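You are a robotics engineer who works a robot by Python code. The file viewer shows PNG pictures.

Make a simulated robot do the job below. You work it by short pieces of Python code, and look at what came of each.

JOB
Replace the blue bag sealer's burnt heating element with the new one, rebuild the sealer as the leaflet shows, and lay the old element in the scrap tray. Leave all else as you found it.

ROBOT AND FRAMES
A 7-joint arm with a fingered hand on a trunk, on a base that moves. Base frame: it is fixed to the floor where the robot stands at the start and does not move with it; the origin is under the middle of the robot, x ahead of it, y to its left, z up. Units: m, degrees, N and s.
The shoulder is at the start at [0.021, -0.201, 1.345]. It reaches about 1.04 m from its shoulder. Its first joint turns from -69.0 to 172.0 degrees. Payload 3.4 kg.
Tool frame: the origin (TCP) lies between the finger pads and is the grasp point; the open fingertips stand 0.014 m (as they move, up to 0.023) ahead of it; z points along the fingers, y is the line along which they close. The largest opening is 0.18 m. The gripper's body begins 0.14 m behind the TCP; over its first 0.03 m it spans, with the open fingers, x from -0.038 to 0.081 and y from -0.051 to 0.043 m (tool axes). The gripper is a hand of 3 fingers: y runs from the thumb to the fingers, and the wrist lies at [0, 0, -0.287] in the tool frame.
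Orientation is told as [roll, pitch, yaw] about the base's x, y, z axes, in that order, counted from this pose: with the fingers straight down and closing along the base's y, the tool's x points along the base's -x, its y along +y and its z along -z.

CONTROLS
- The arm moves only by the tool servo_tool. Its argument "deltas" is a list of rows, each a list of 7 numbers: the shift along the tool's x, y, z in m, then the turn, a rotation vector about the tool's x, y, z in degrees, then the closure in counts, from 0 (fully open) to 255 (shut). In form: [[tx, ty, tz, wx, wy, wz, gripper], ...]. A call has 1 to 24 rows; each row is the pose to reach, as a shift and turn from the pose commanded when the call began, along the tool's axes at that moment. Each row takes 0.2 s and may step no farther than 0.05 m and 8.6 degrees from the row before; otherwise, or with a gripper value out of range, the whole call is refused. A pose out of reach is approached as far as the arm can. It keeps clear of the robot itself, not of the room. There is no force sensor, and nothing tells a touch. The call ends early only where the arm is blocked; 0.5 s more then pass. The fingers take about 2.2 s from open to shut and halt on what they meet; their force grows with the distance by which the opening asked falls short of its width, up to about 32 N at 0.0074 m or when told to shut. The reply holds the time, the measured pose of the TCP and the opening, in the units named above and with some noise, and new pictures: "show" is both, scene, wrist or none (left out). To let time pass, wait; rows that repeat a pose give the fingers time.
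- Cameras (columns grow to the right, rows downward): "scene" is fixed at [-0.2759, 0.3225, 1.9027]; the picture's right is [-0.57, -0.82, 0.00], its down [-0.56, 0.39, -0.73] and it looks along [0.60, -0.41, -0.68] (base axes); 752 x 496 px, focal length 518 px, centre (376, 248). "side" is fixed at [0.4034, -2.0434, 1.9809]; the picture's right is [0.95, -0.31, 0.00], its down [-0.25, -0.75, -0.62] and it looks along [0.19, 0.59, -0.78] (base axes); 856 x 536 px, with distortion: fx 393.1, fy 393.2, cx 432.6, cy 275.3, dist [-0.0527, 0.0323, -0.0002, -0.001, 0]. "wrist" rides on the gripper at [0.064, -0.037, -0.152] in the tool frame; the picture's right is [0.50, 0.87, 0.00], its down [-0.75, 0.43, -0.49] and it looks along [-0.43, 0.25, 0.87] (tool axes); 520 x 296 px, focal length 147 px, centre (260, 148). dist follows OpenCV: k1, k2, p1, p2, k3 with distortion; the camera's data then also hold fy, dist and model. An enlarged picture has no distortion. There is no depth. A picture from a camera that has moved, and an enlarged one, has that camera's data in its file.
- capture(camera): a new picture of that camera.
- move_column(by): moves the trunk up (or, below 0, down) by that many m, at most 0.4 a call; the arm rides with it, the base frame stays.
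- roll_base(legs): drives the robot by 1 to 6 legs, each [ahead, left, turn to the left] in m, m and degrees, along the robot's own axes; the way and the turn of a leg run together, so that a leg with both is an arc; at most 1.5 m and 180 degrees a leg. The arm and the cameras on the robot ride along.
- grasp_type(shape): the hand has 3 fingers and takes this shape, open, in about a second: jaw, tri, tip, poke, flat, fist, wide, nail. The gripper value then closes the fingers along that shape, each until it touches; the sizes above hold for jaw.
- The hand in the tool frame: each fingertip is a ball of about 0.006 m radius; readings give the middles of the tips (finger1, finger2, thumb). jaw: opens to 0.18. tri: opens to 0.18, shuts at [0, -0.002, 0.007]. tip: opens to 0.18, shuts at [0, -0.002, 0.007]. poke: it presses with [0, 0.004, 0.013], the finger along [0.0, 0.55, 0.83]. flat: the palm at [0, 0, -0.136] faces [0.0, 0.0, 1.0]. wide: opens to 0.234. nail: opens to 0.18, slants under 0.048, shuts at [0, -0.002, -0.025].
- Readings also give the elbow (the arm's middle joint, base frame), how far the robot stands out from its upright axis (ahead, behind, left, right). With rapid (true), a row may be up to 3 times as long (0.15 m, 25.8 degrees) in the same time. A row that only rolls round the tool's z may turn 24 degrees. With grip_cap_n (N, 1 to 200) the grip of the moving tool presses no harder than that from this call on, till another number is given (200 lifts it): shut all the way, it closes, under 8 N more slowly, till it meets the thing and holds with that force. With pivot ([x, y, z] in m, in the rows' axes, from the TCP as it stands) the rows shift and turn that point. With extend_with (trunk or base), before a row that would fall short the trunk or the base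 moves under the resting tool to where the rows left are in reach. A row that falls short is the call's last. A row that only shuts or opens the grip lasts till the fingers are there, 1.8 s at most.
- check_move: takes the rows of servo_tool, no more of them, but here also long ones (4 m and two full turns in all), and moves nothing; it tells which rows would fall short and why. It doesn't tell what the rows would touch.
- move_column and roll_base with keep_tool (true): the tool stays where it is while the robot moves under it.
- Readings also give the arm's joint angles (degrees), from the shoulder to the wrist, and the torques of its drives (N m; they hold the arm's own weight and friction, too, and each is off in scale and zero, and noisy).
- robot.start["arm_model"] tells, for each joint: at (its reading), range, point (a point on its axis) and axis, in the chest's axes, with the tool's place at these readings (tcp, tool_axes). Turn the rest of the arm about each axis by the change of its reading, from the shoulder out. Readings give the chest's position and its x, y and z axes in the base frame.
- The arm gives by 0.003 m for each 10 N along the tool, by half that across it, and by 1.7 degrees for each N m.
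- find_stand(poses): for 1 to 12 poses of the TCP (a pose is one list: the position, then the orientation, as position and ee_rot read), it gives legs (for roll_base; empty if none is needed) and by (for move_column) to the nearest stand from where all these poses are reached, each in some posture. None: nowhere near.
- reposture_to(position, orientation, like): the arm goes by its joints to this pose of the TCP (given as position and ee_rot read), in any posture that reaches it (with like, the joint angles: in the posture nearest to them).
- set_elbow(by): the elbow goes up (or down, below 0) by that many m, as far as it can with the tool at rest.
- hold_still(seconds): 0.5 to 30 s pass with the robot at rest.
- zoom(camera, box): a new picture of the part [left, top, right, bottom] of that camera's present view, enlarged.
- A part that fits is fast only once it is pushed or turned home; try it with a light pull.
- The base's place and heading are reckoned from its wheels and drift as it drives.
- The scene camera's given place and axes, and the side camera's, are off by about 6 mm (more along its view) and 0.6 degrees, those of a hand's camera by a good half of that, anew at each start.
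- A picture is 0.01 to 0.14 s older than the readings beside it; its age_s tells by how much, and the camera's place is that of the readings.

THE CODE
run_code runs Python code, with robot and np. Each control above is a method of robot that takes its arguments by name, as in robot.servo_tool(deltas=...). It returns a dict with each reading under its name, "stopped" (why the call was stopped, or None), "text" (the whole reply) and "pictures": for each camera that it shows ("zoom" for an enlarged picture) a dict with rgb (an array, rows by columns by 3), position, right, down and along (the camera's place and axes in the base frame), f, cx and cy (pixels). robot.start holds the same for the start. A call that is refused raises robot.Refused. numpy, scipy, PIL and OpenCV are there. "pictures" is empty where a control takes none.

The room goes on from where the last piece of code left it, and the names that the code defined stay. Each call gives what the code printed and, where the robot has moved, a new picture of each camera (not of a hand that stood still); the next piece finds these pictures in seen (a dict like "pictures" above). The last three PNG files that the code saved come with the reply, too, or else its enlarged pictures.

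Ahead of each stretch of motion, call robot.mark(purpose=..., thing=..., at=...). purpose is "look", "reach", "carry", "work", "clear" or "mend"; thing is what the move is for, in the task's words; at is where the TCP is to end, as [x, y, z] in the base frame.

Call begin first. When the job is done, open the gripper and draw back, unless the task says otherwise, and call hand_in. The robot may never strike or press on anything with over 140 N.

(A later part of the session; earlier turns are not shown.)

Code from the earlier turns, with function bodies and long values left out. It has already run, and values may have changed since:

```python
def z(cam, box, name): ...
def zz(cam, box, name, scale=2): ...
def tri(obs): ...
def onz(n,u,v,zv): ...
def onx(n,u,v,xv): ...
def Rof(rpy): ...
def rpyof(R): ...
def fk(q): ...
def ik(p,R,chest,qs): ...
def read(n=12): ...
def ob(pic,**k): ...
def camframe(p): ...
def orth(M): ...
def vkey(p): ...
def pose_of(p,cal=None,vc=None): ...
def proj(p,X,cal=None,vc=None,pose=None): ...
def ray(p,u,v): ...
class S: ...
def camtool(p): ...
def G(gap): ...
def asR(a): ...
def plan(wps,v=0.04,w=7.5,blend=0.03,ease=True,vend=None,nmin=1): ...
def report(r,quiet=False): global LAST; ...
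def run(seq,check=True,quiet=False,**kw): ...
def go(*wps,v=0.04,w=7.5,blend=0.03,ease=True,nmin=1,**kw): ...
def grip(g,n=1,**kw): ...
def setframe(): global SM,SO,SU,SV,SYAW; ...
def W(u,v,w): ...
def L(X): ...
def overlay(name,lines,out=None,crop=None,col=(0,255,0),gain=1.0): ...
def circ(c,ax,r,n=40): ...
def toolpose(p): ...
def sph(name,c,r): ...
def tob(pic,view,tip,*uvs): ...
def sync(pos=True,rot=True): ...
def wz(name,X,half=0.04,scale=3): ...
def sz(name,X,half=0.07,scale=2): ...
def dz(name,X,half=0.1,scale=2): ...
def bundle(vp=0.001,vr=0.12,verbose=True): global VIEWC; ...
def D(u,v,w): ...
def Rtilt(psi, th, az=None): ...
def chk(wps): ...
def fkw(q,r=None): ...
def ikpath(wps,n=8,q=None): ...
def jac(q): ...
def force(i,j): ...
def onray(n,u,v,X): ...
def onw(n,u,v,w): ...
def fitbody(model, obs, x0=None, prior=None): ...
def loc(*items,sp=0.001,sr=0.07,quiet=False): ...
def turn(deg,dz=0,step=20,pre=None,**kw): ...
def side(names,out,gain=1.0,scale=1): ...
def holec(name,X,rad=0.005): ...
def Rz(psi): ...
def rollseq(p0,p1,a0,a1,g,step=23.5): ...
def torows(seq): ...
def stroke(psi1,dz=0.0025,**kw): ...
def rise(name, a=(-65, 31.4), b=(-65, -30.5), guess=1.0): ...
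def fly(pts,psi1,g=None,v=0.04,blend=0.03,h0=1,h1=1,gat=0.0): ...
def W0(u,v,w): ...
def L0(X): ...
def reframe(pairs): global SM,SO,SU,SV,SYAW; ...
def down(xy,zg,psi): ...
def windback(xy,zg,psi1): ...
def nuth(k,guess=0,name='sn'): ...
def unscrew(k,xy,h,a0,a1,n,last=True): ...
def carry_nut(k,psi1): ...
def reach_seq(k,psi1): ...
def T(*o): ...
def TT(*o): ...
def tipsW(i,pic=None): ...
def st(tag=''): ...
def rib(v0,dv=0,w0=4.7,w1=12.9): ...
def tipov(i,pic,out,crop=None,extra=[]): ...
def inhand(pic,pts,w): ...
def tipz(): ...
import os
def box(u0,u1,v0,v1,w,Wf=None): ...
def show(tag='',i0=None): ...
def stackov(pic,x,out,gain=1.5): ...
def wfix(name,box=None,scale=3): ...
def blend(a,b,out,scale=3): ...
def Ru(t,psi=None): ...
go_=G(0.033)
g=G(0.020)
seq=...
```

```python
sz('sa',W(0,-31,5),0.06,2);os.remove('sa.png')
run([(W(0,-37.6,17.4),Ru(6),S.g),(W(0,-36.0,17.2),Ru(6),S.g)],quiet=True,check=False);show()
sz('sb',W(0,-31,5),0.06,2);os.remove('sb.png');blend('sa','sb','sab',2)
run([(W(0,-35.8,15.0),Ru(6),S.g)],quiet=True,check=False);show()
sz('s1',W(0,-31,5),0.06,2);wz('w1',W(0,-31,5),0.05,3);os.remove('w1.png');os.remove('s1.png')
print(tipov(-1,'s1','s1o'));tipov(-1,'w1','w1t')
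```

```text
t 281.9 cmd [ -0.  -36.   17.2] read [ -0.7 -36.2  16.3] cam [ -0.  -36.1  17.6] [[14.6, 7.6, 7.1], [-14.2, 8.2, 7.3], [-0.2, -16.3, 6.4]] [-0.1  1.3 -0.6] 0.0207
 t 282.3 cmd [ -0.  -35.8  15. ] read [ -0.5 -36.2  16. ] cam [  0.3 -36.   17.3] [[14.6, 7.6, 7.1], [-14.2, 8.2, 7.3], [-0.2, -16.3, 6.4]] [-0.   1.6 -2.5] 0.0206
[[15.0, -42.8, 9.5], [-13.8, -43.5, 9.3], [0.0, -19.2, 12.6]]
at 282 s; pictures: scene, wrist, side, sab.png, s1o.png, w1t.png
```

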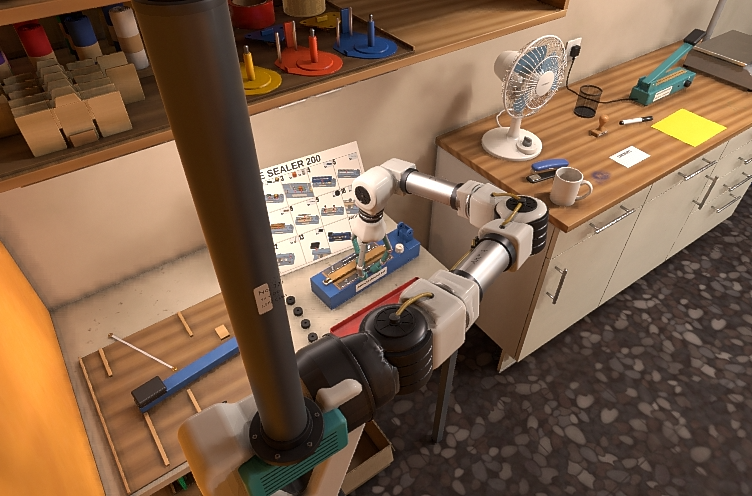

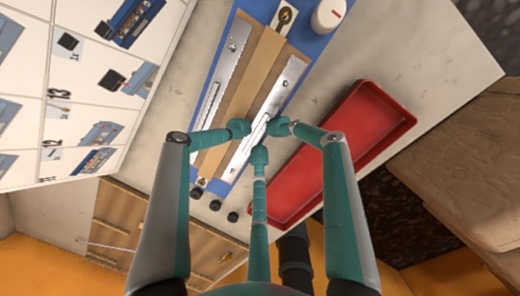

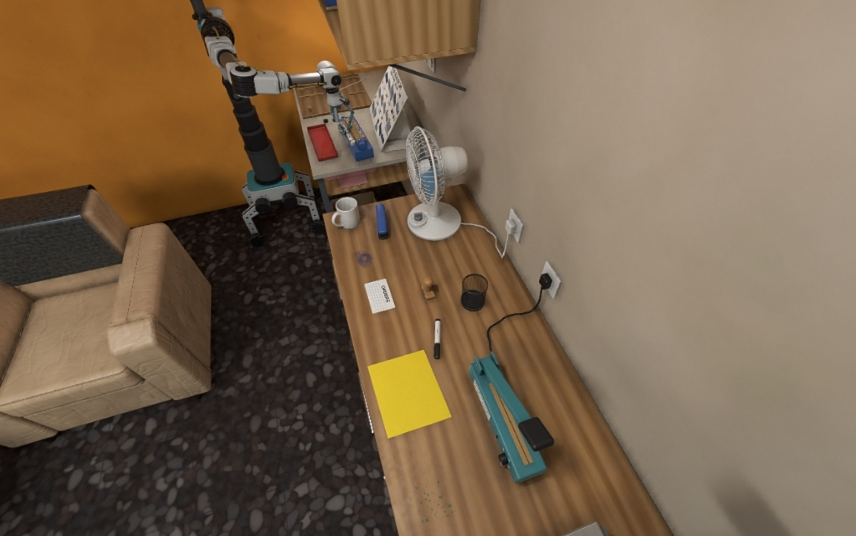

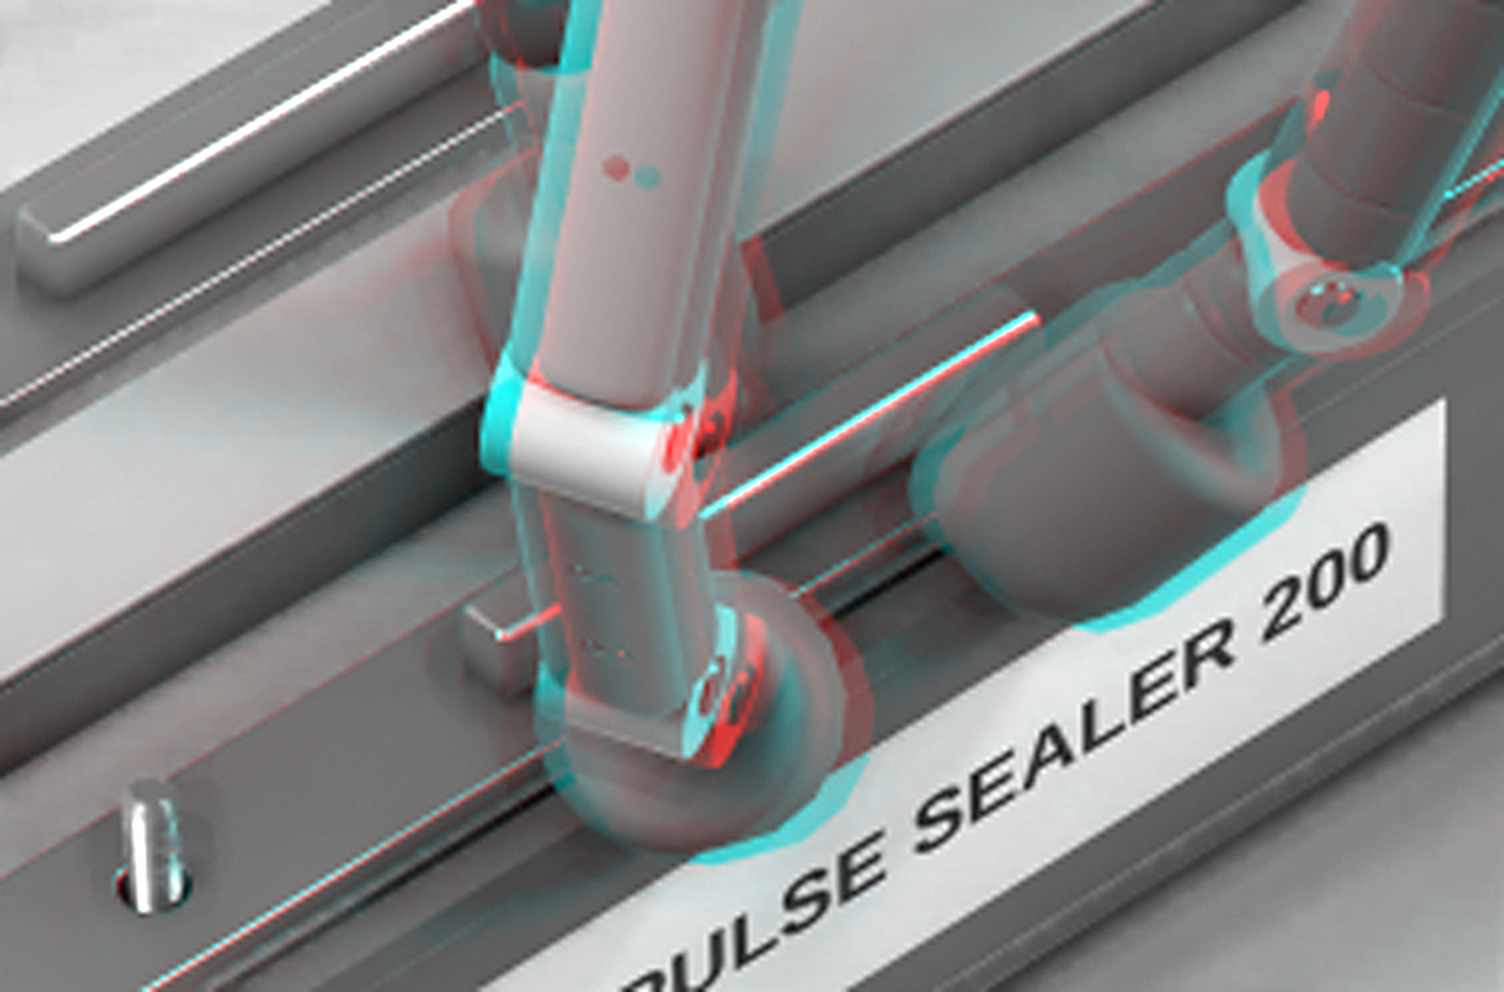

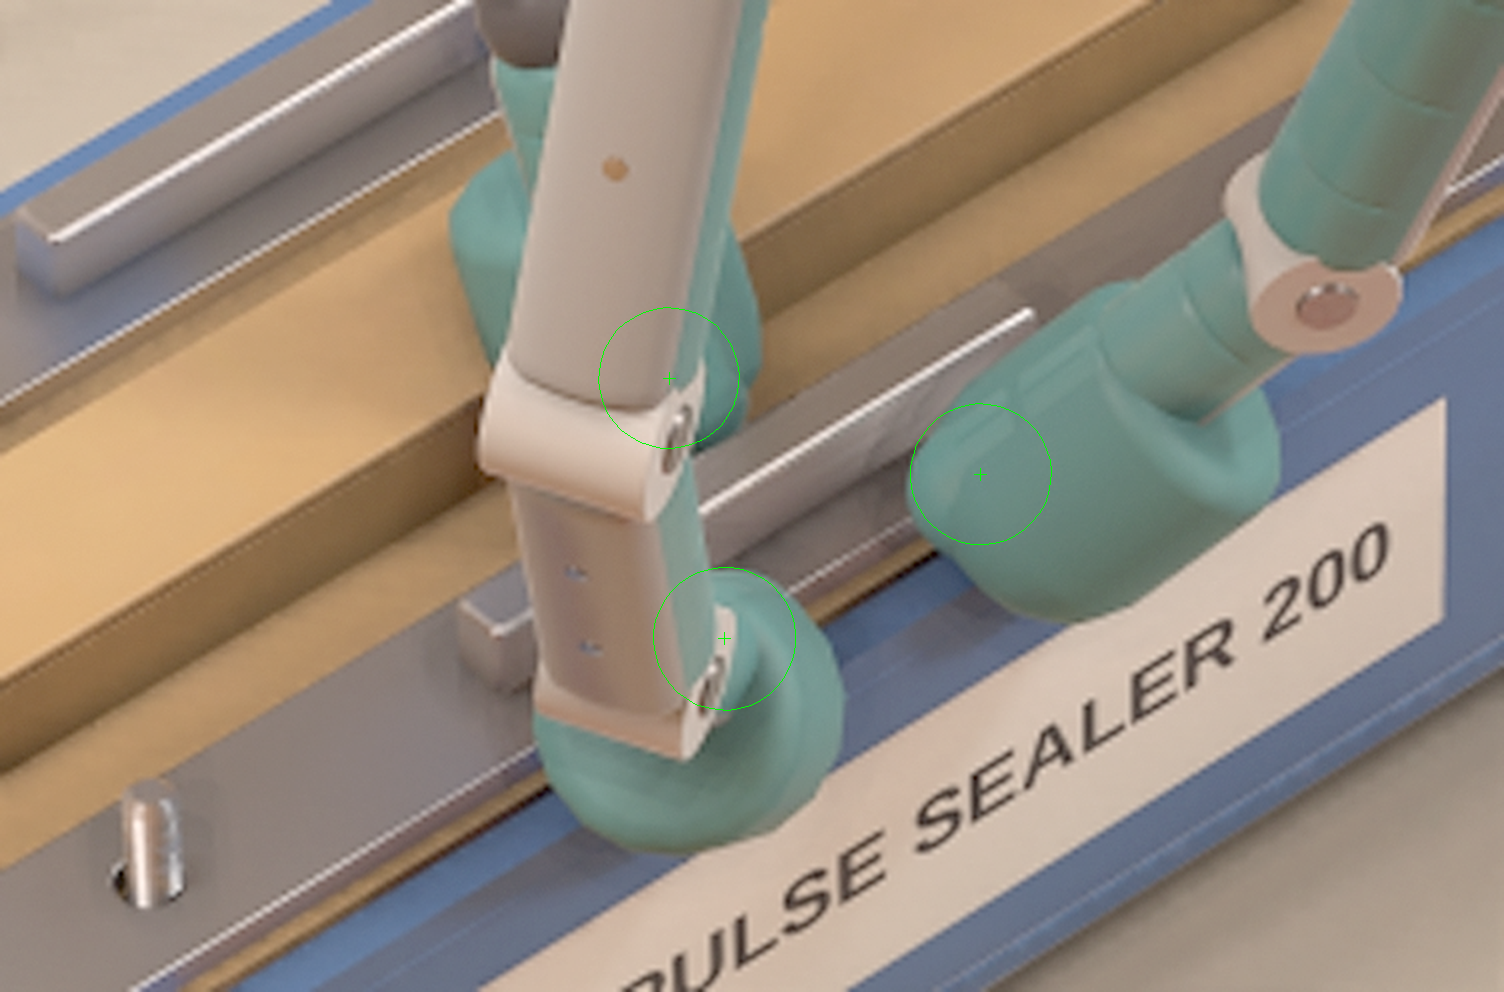

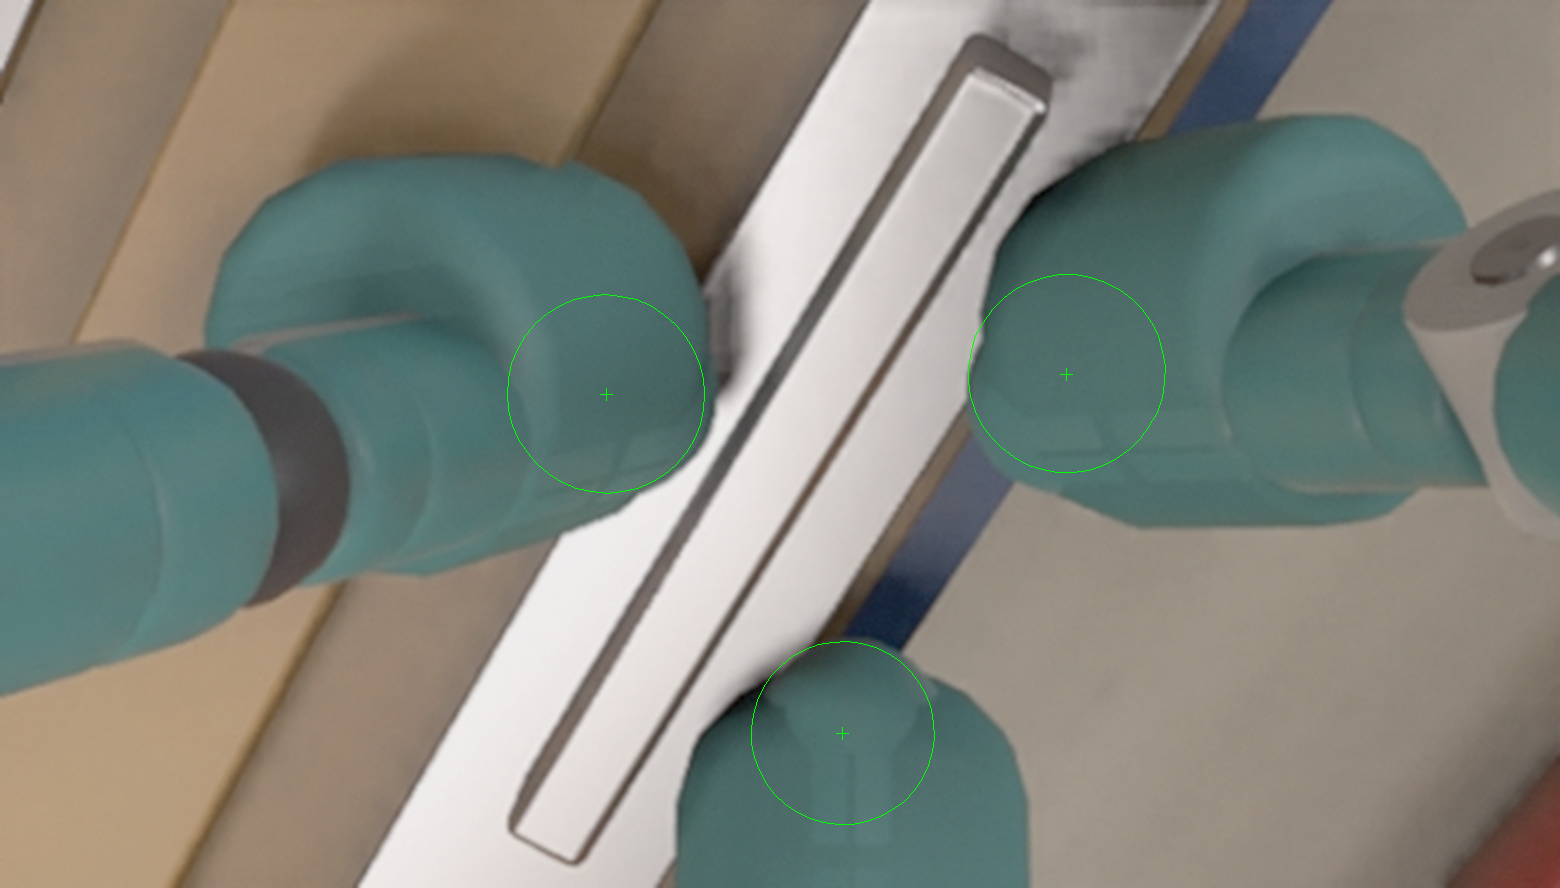

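```python
run([(W(0,-35.6,13.6),Ru(6),S.g),(W(0,-35.4,13.2),Ru(6),255),(W(0,-35.4,13.0),Ru(6),255),(W(0,-35.4,13.0),Ru(6),255)],quiet=True,check=False,grip_cap_n=5);show()
sz('s1',W(0,-31,5),0.06,2);wz('w1',W(0,-31,5),0.05,3);os.remove('w1.png');os.remove('s1.png');dz('d1',W(0,-31,10),0.06,2)
print(tipov(-1,'s1','s1o'));tipov(-1,'w1','w1t')
```

```text
t 283.7 cmd [ -0.  -35.4  13. ] read [ -2.3 -35.2  17.3] cam [ -1.2 -36.5  16.2] [[12.5, 6.9, 7.7], [-8.4, 7.7, 7.5], [0.2, -14.7, 8.4]] [ 1.2  4.3 -9.6] 0.0123
[[11.3, -42.5, 7.8], [-9.6, -43.5, 8.0], [-1.1, -21.0, 9.4]]
at 284 s; pictures: scene, wrist, side, d1.png, s1o.png, w1t.png
```

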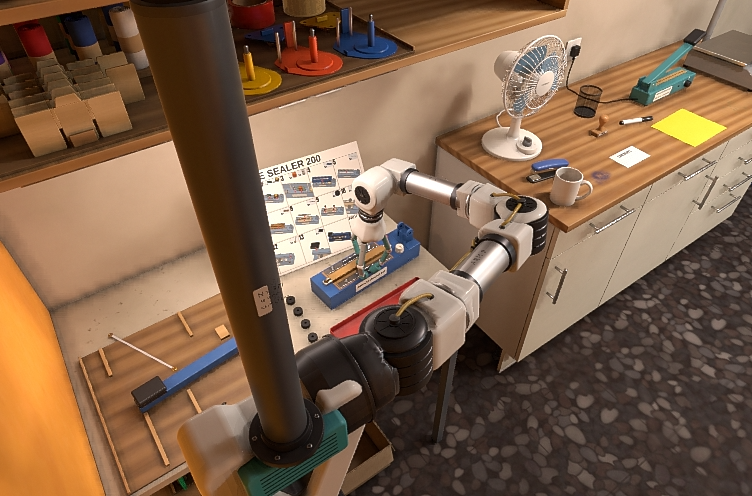

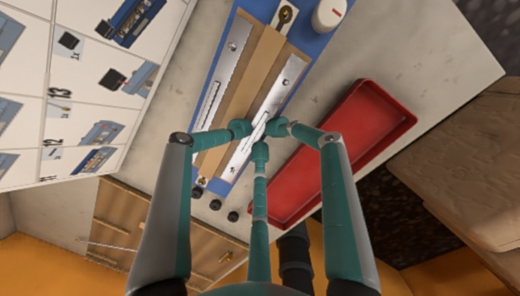

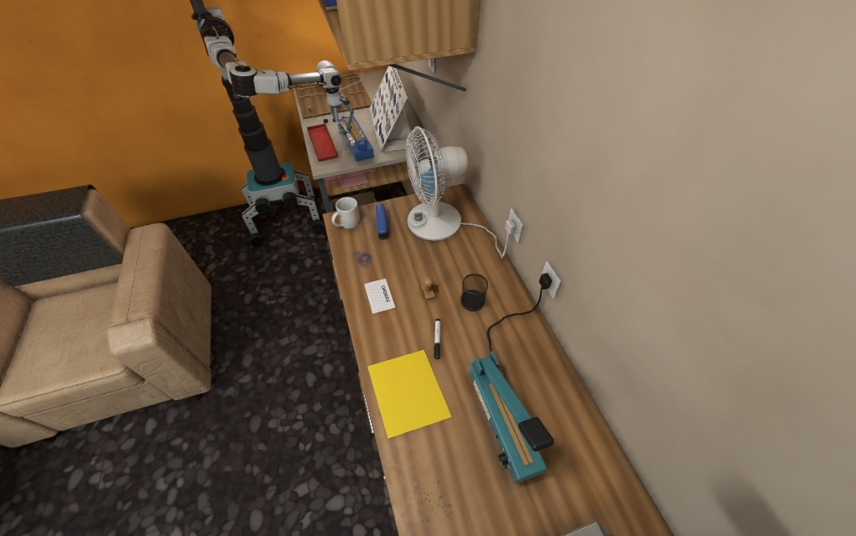

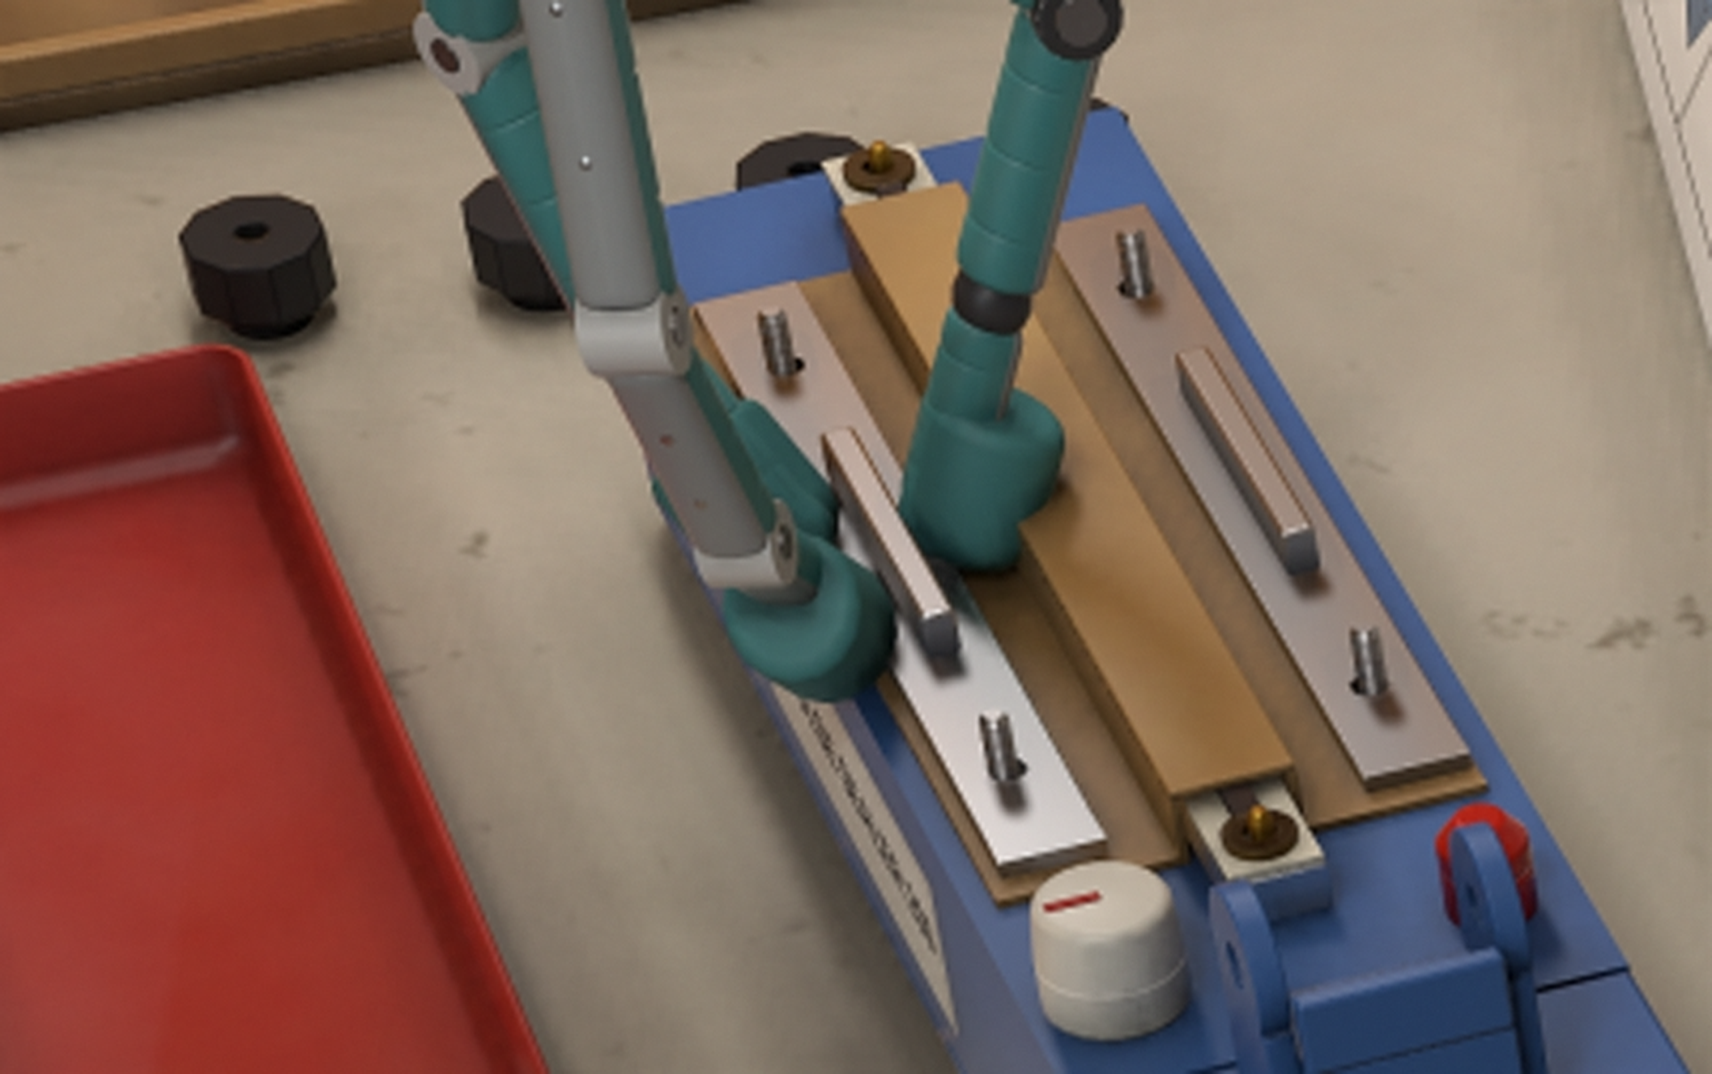

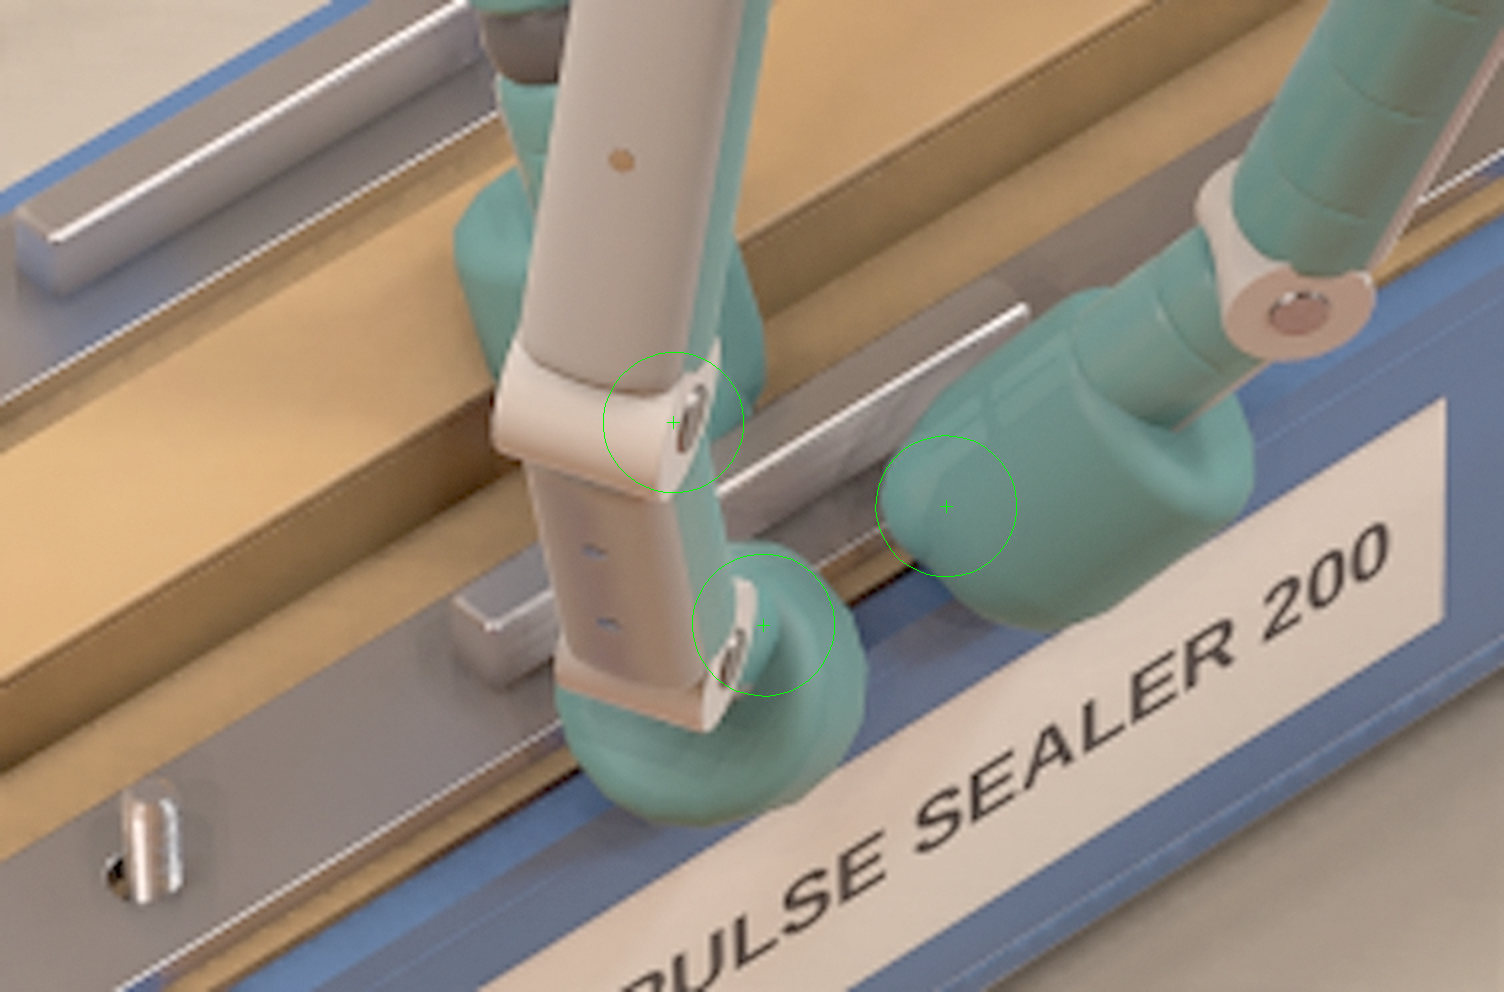

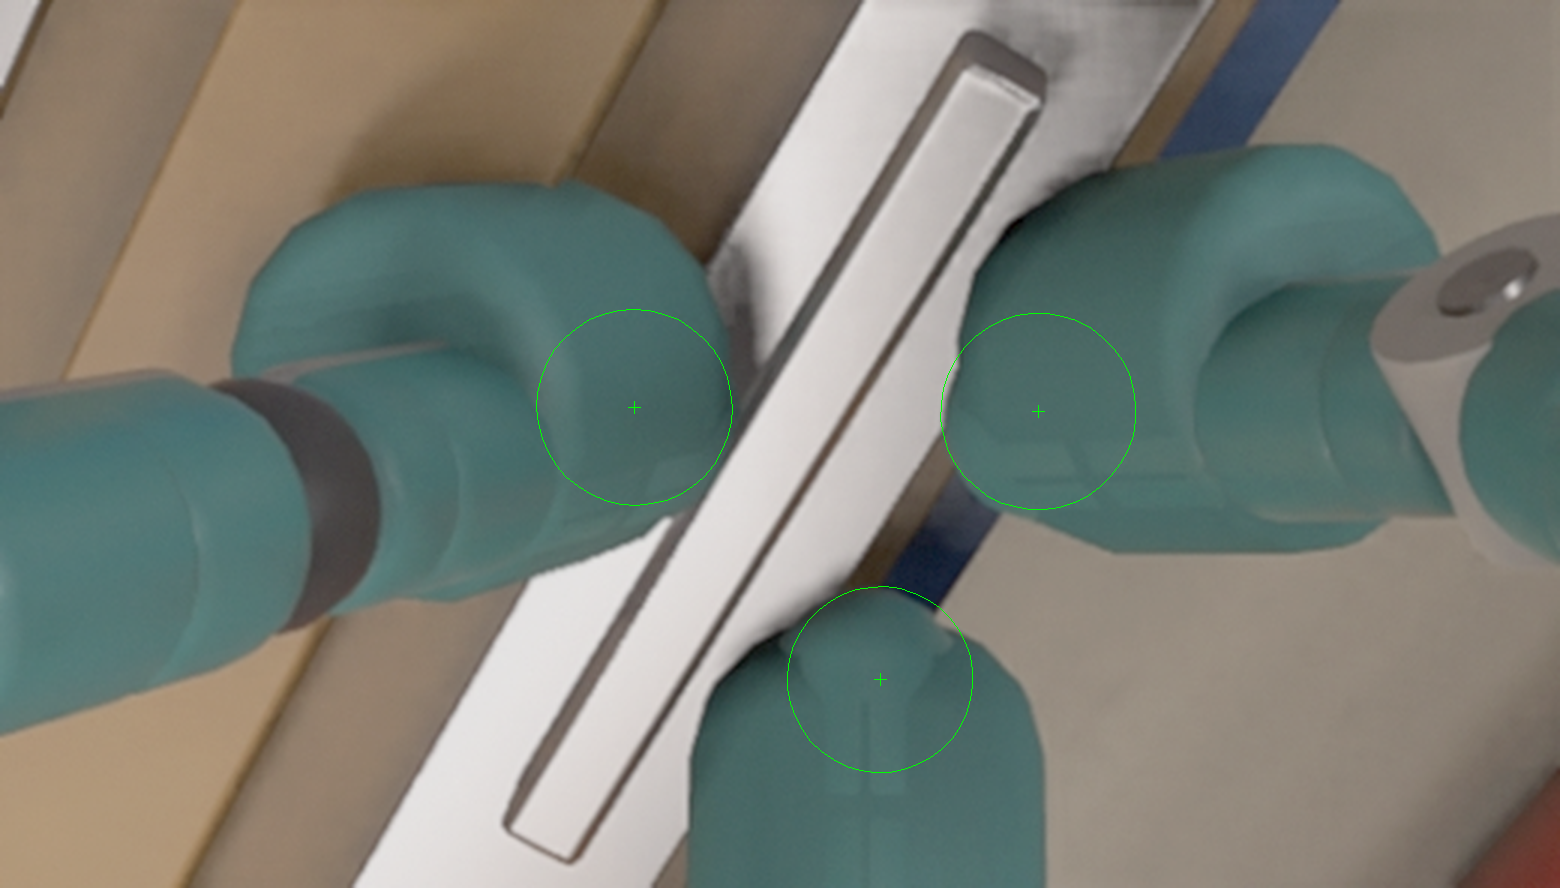

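```python
sz('sa',W(0,-31,5),0.06,2);os.remove('sa.png')
run([(W(0,-36.2,13.0),Ru(6),255)]+[(W(0,-36.8,13.0),Ru(6),255)]*4,quiet=True,check=False,grip_cap_n=9);show()
sz('s1',W(0,-31,5),0.06,2);wz('w1',W(0,-31,5),0.05,3);os.remove('w1.png');os.remove('s1.png');dz('d1',W(0,-31,10),0.06,2)
print(tipov(-1,'s1','s1o'));tipov(-1,'w1','w1t')
```

```text
t 284.8 cmd [  0.  -36.8  13. ] read [ -3.2 -37.1  15.8] cam [ -2. -38.  16.] [[6.3, 7.6, 6.5], [-3.8, 7.0, 5.7], [-0.6, -13.4, 7.5]] [ 2.  -0.3 -5. ] 0.0122
[[4.3, -44.8, 8.7], [-5.8, -44.3, 9.6], [-2.7, -23.8, 10.0]]
at 285 s; pictures: scene, wrist, side, d1.png, s1o.png, w1t.png
```

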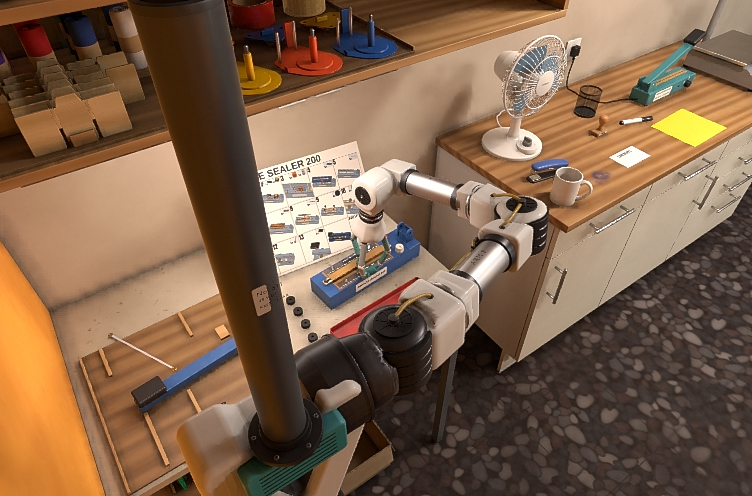

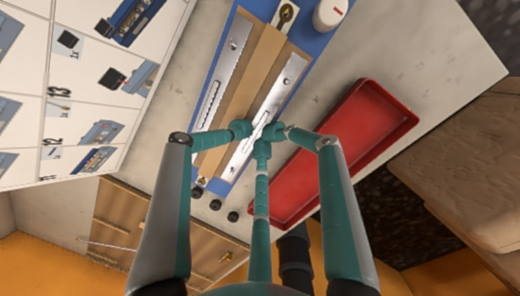

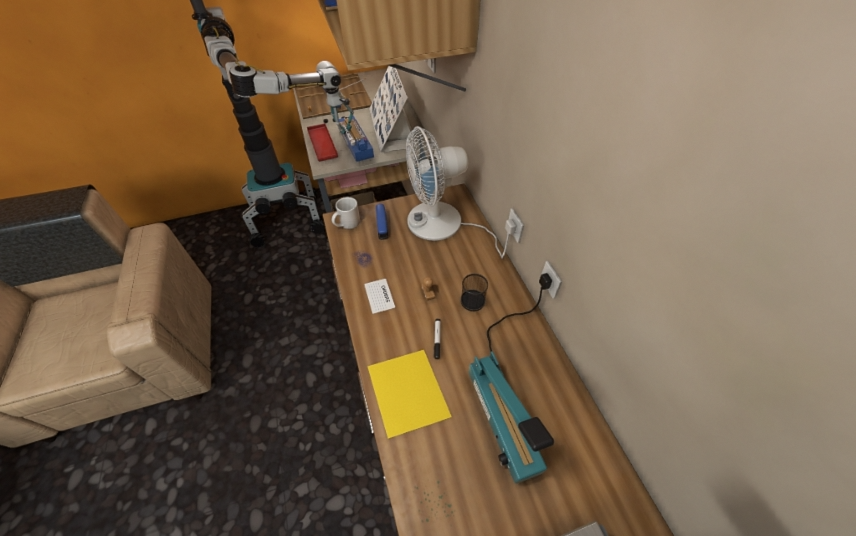

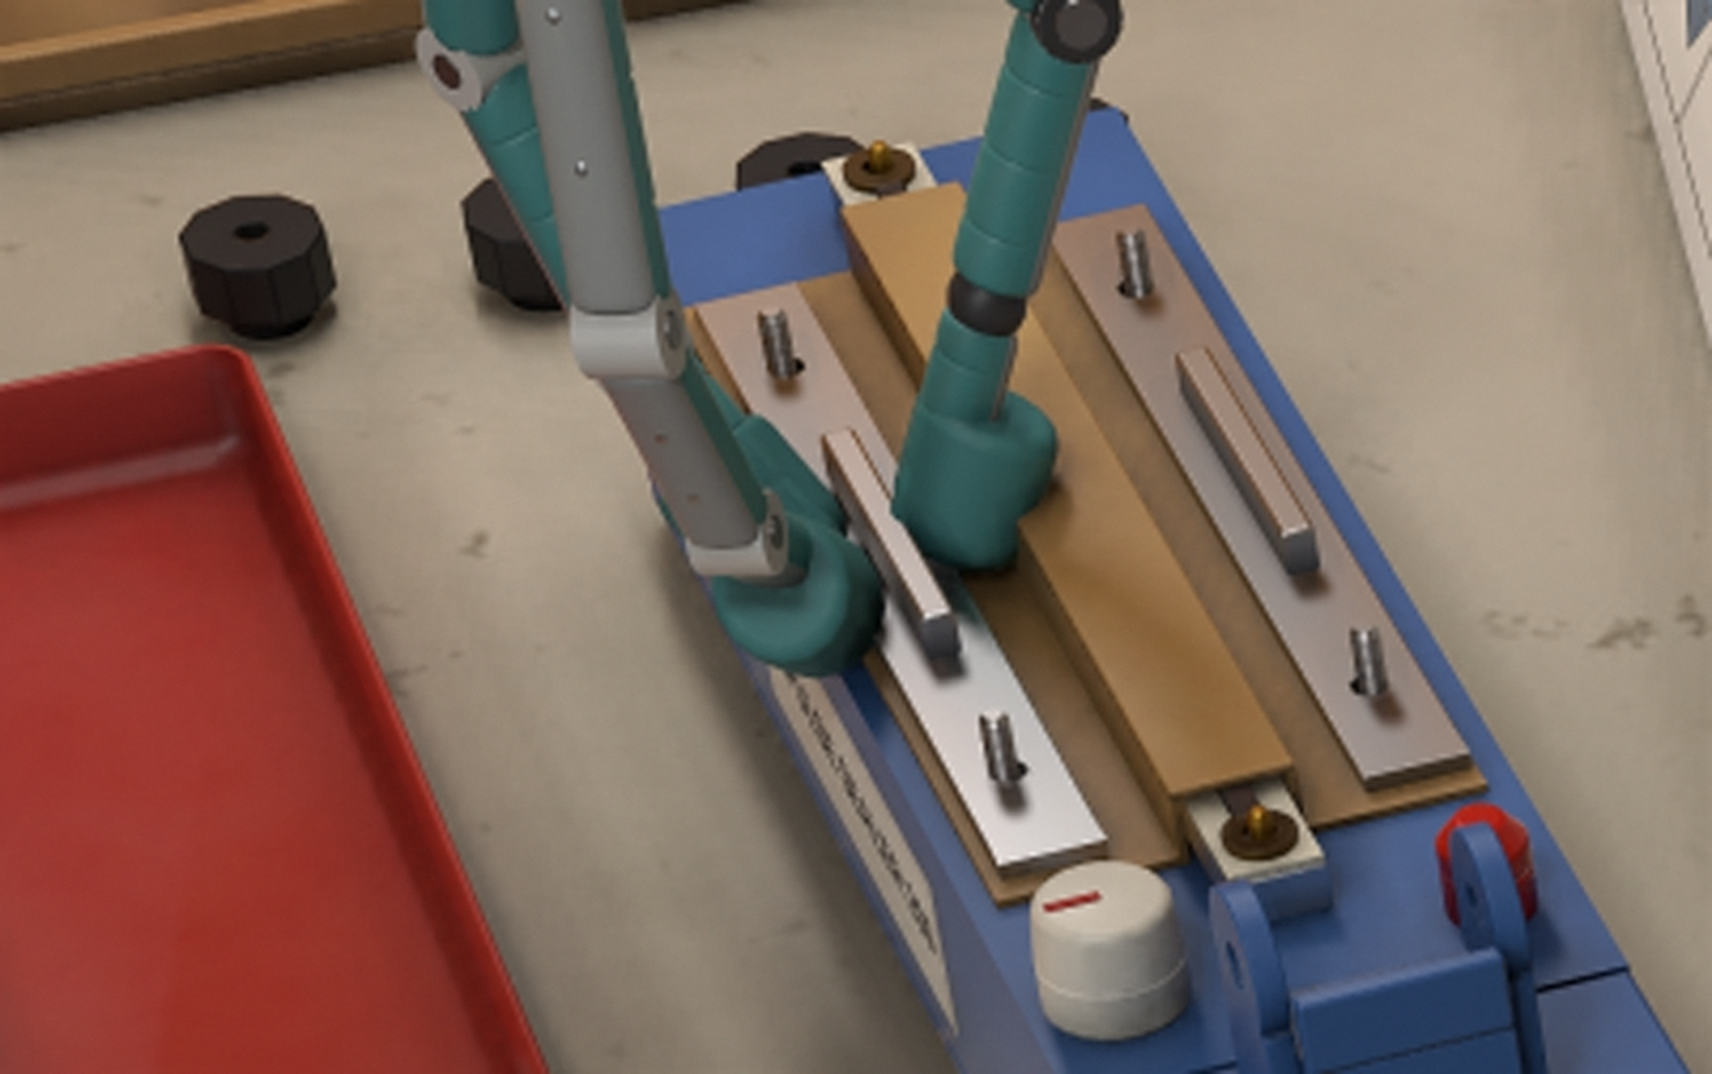

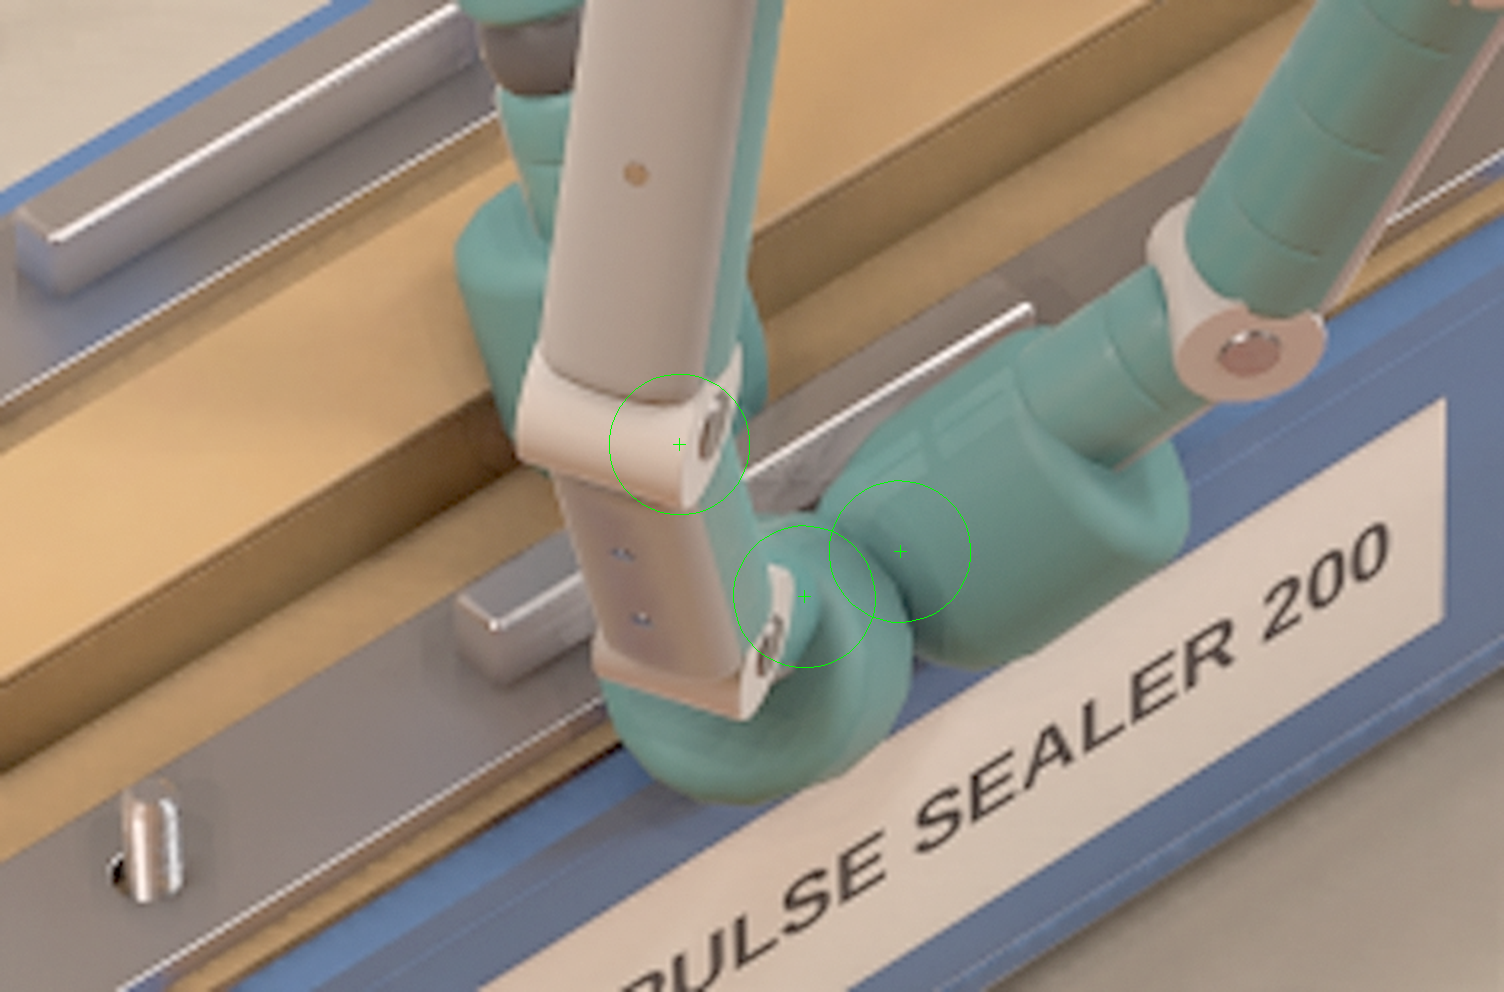

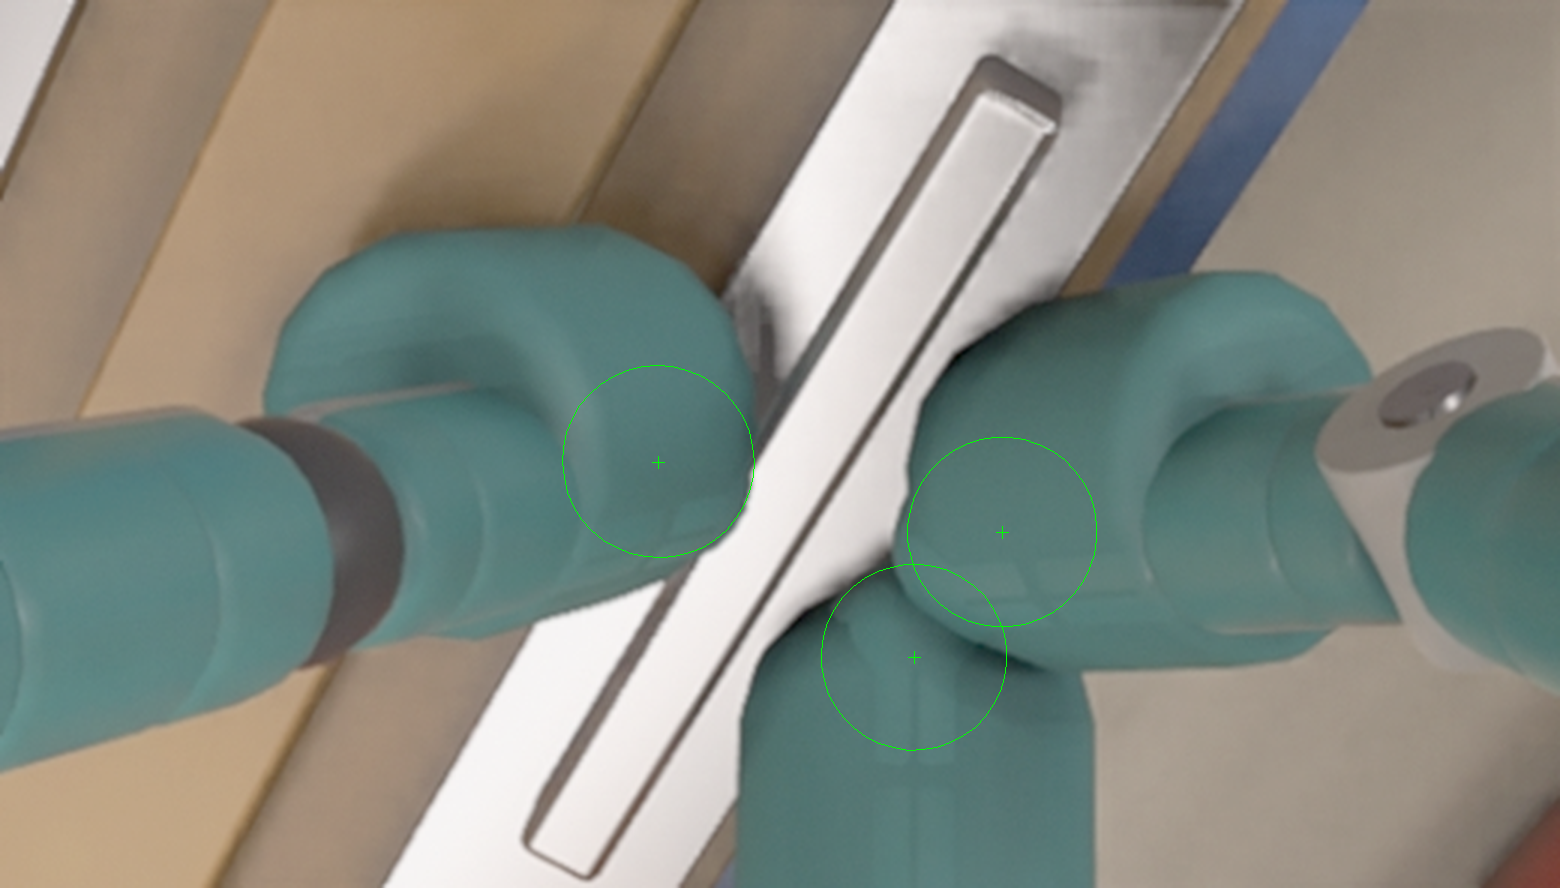

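```python
run([(W(0,-36.8,w),Ru(6),255) for w in (14.5,16,17.5,19,20.5)],quiet=True,check=False);show()
sz('s1',W(0,-31,5),0.1,2);wz('w1',W(0,-31,5),0.05,3);os.remove('w1.png');dz('d1',W(0,-31,10),0.06,2)
print(tipov(-1,'w1','w1t'))
```

```text
t 286.3 cmd [  0.  -36.8  20.5] read [ -1.4 -36.8  19.7] cam [ -0.1 -37.6  20.3] [[4.0, 4.4, 4.5], [0.3, 2.1, 5.2], [0.2, -9.5, 6.0]] [-0.1  0.   2.6] 0.0094
[[3.9, -41.5, 15.4], [0.2, -39.1, 14.9], [-0.0, -27.5, 15.3]]
at 286 s; pictures: scene, wrist, side, s1.png, d1.png, w1t.png
```

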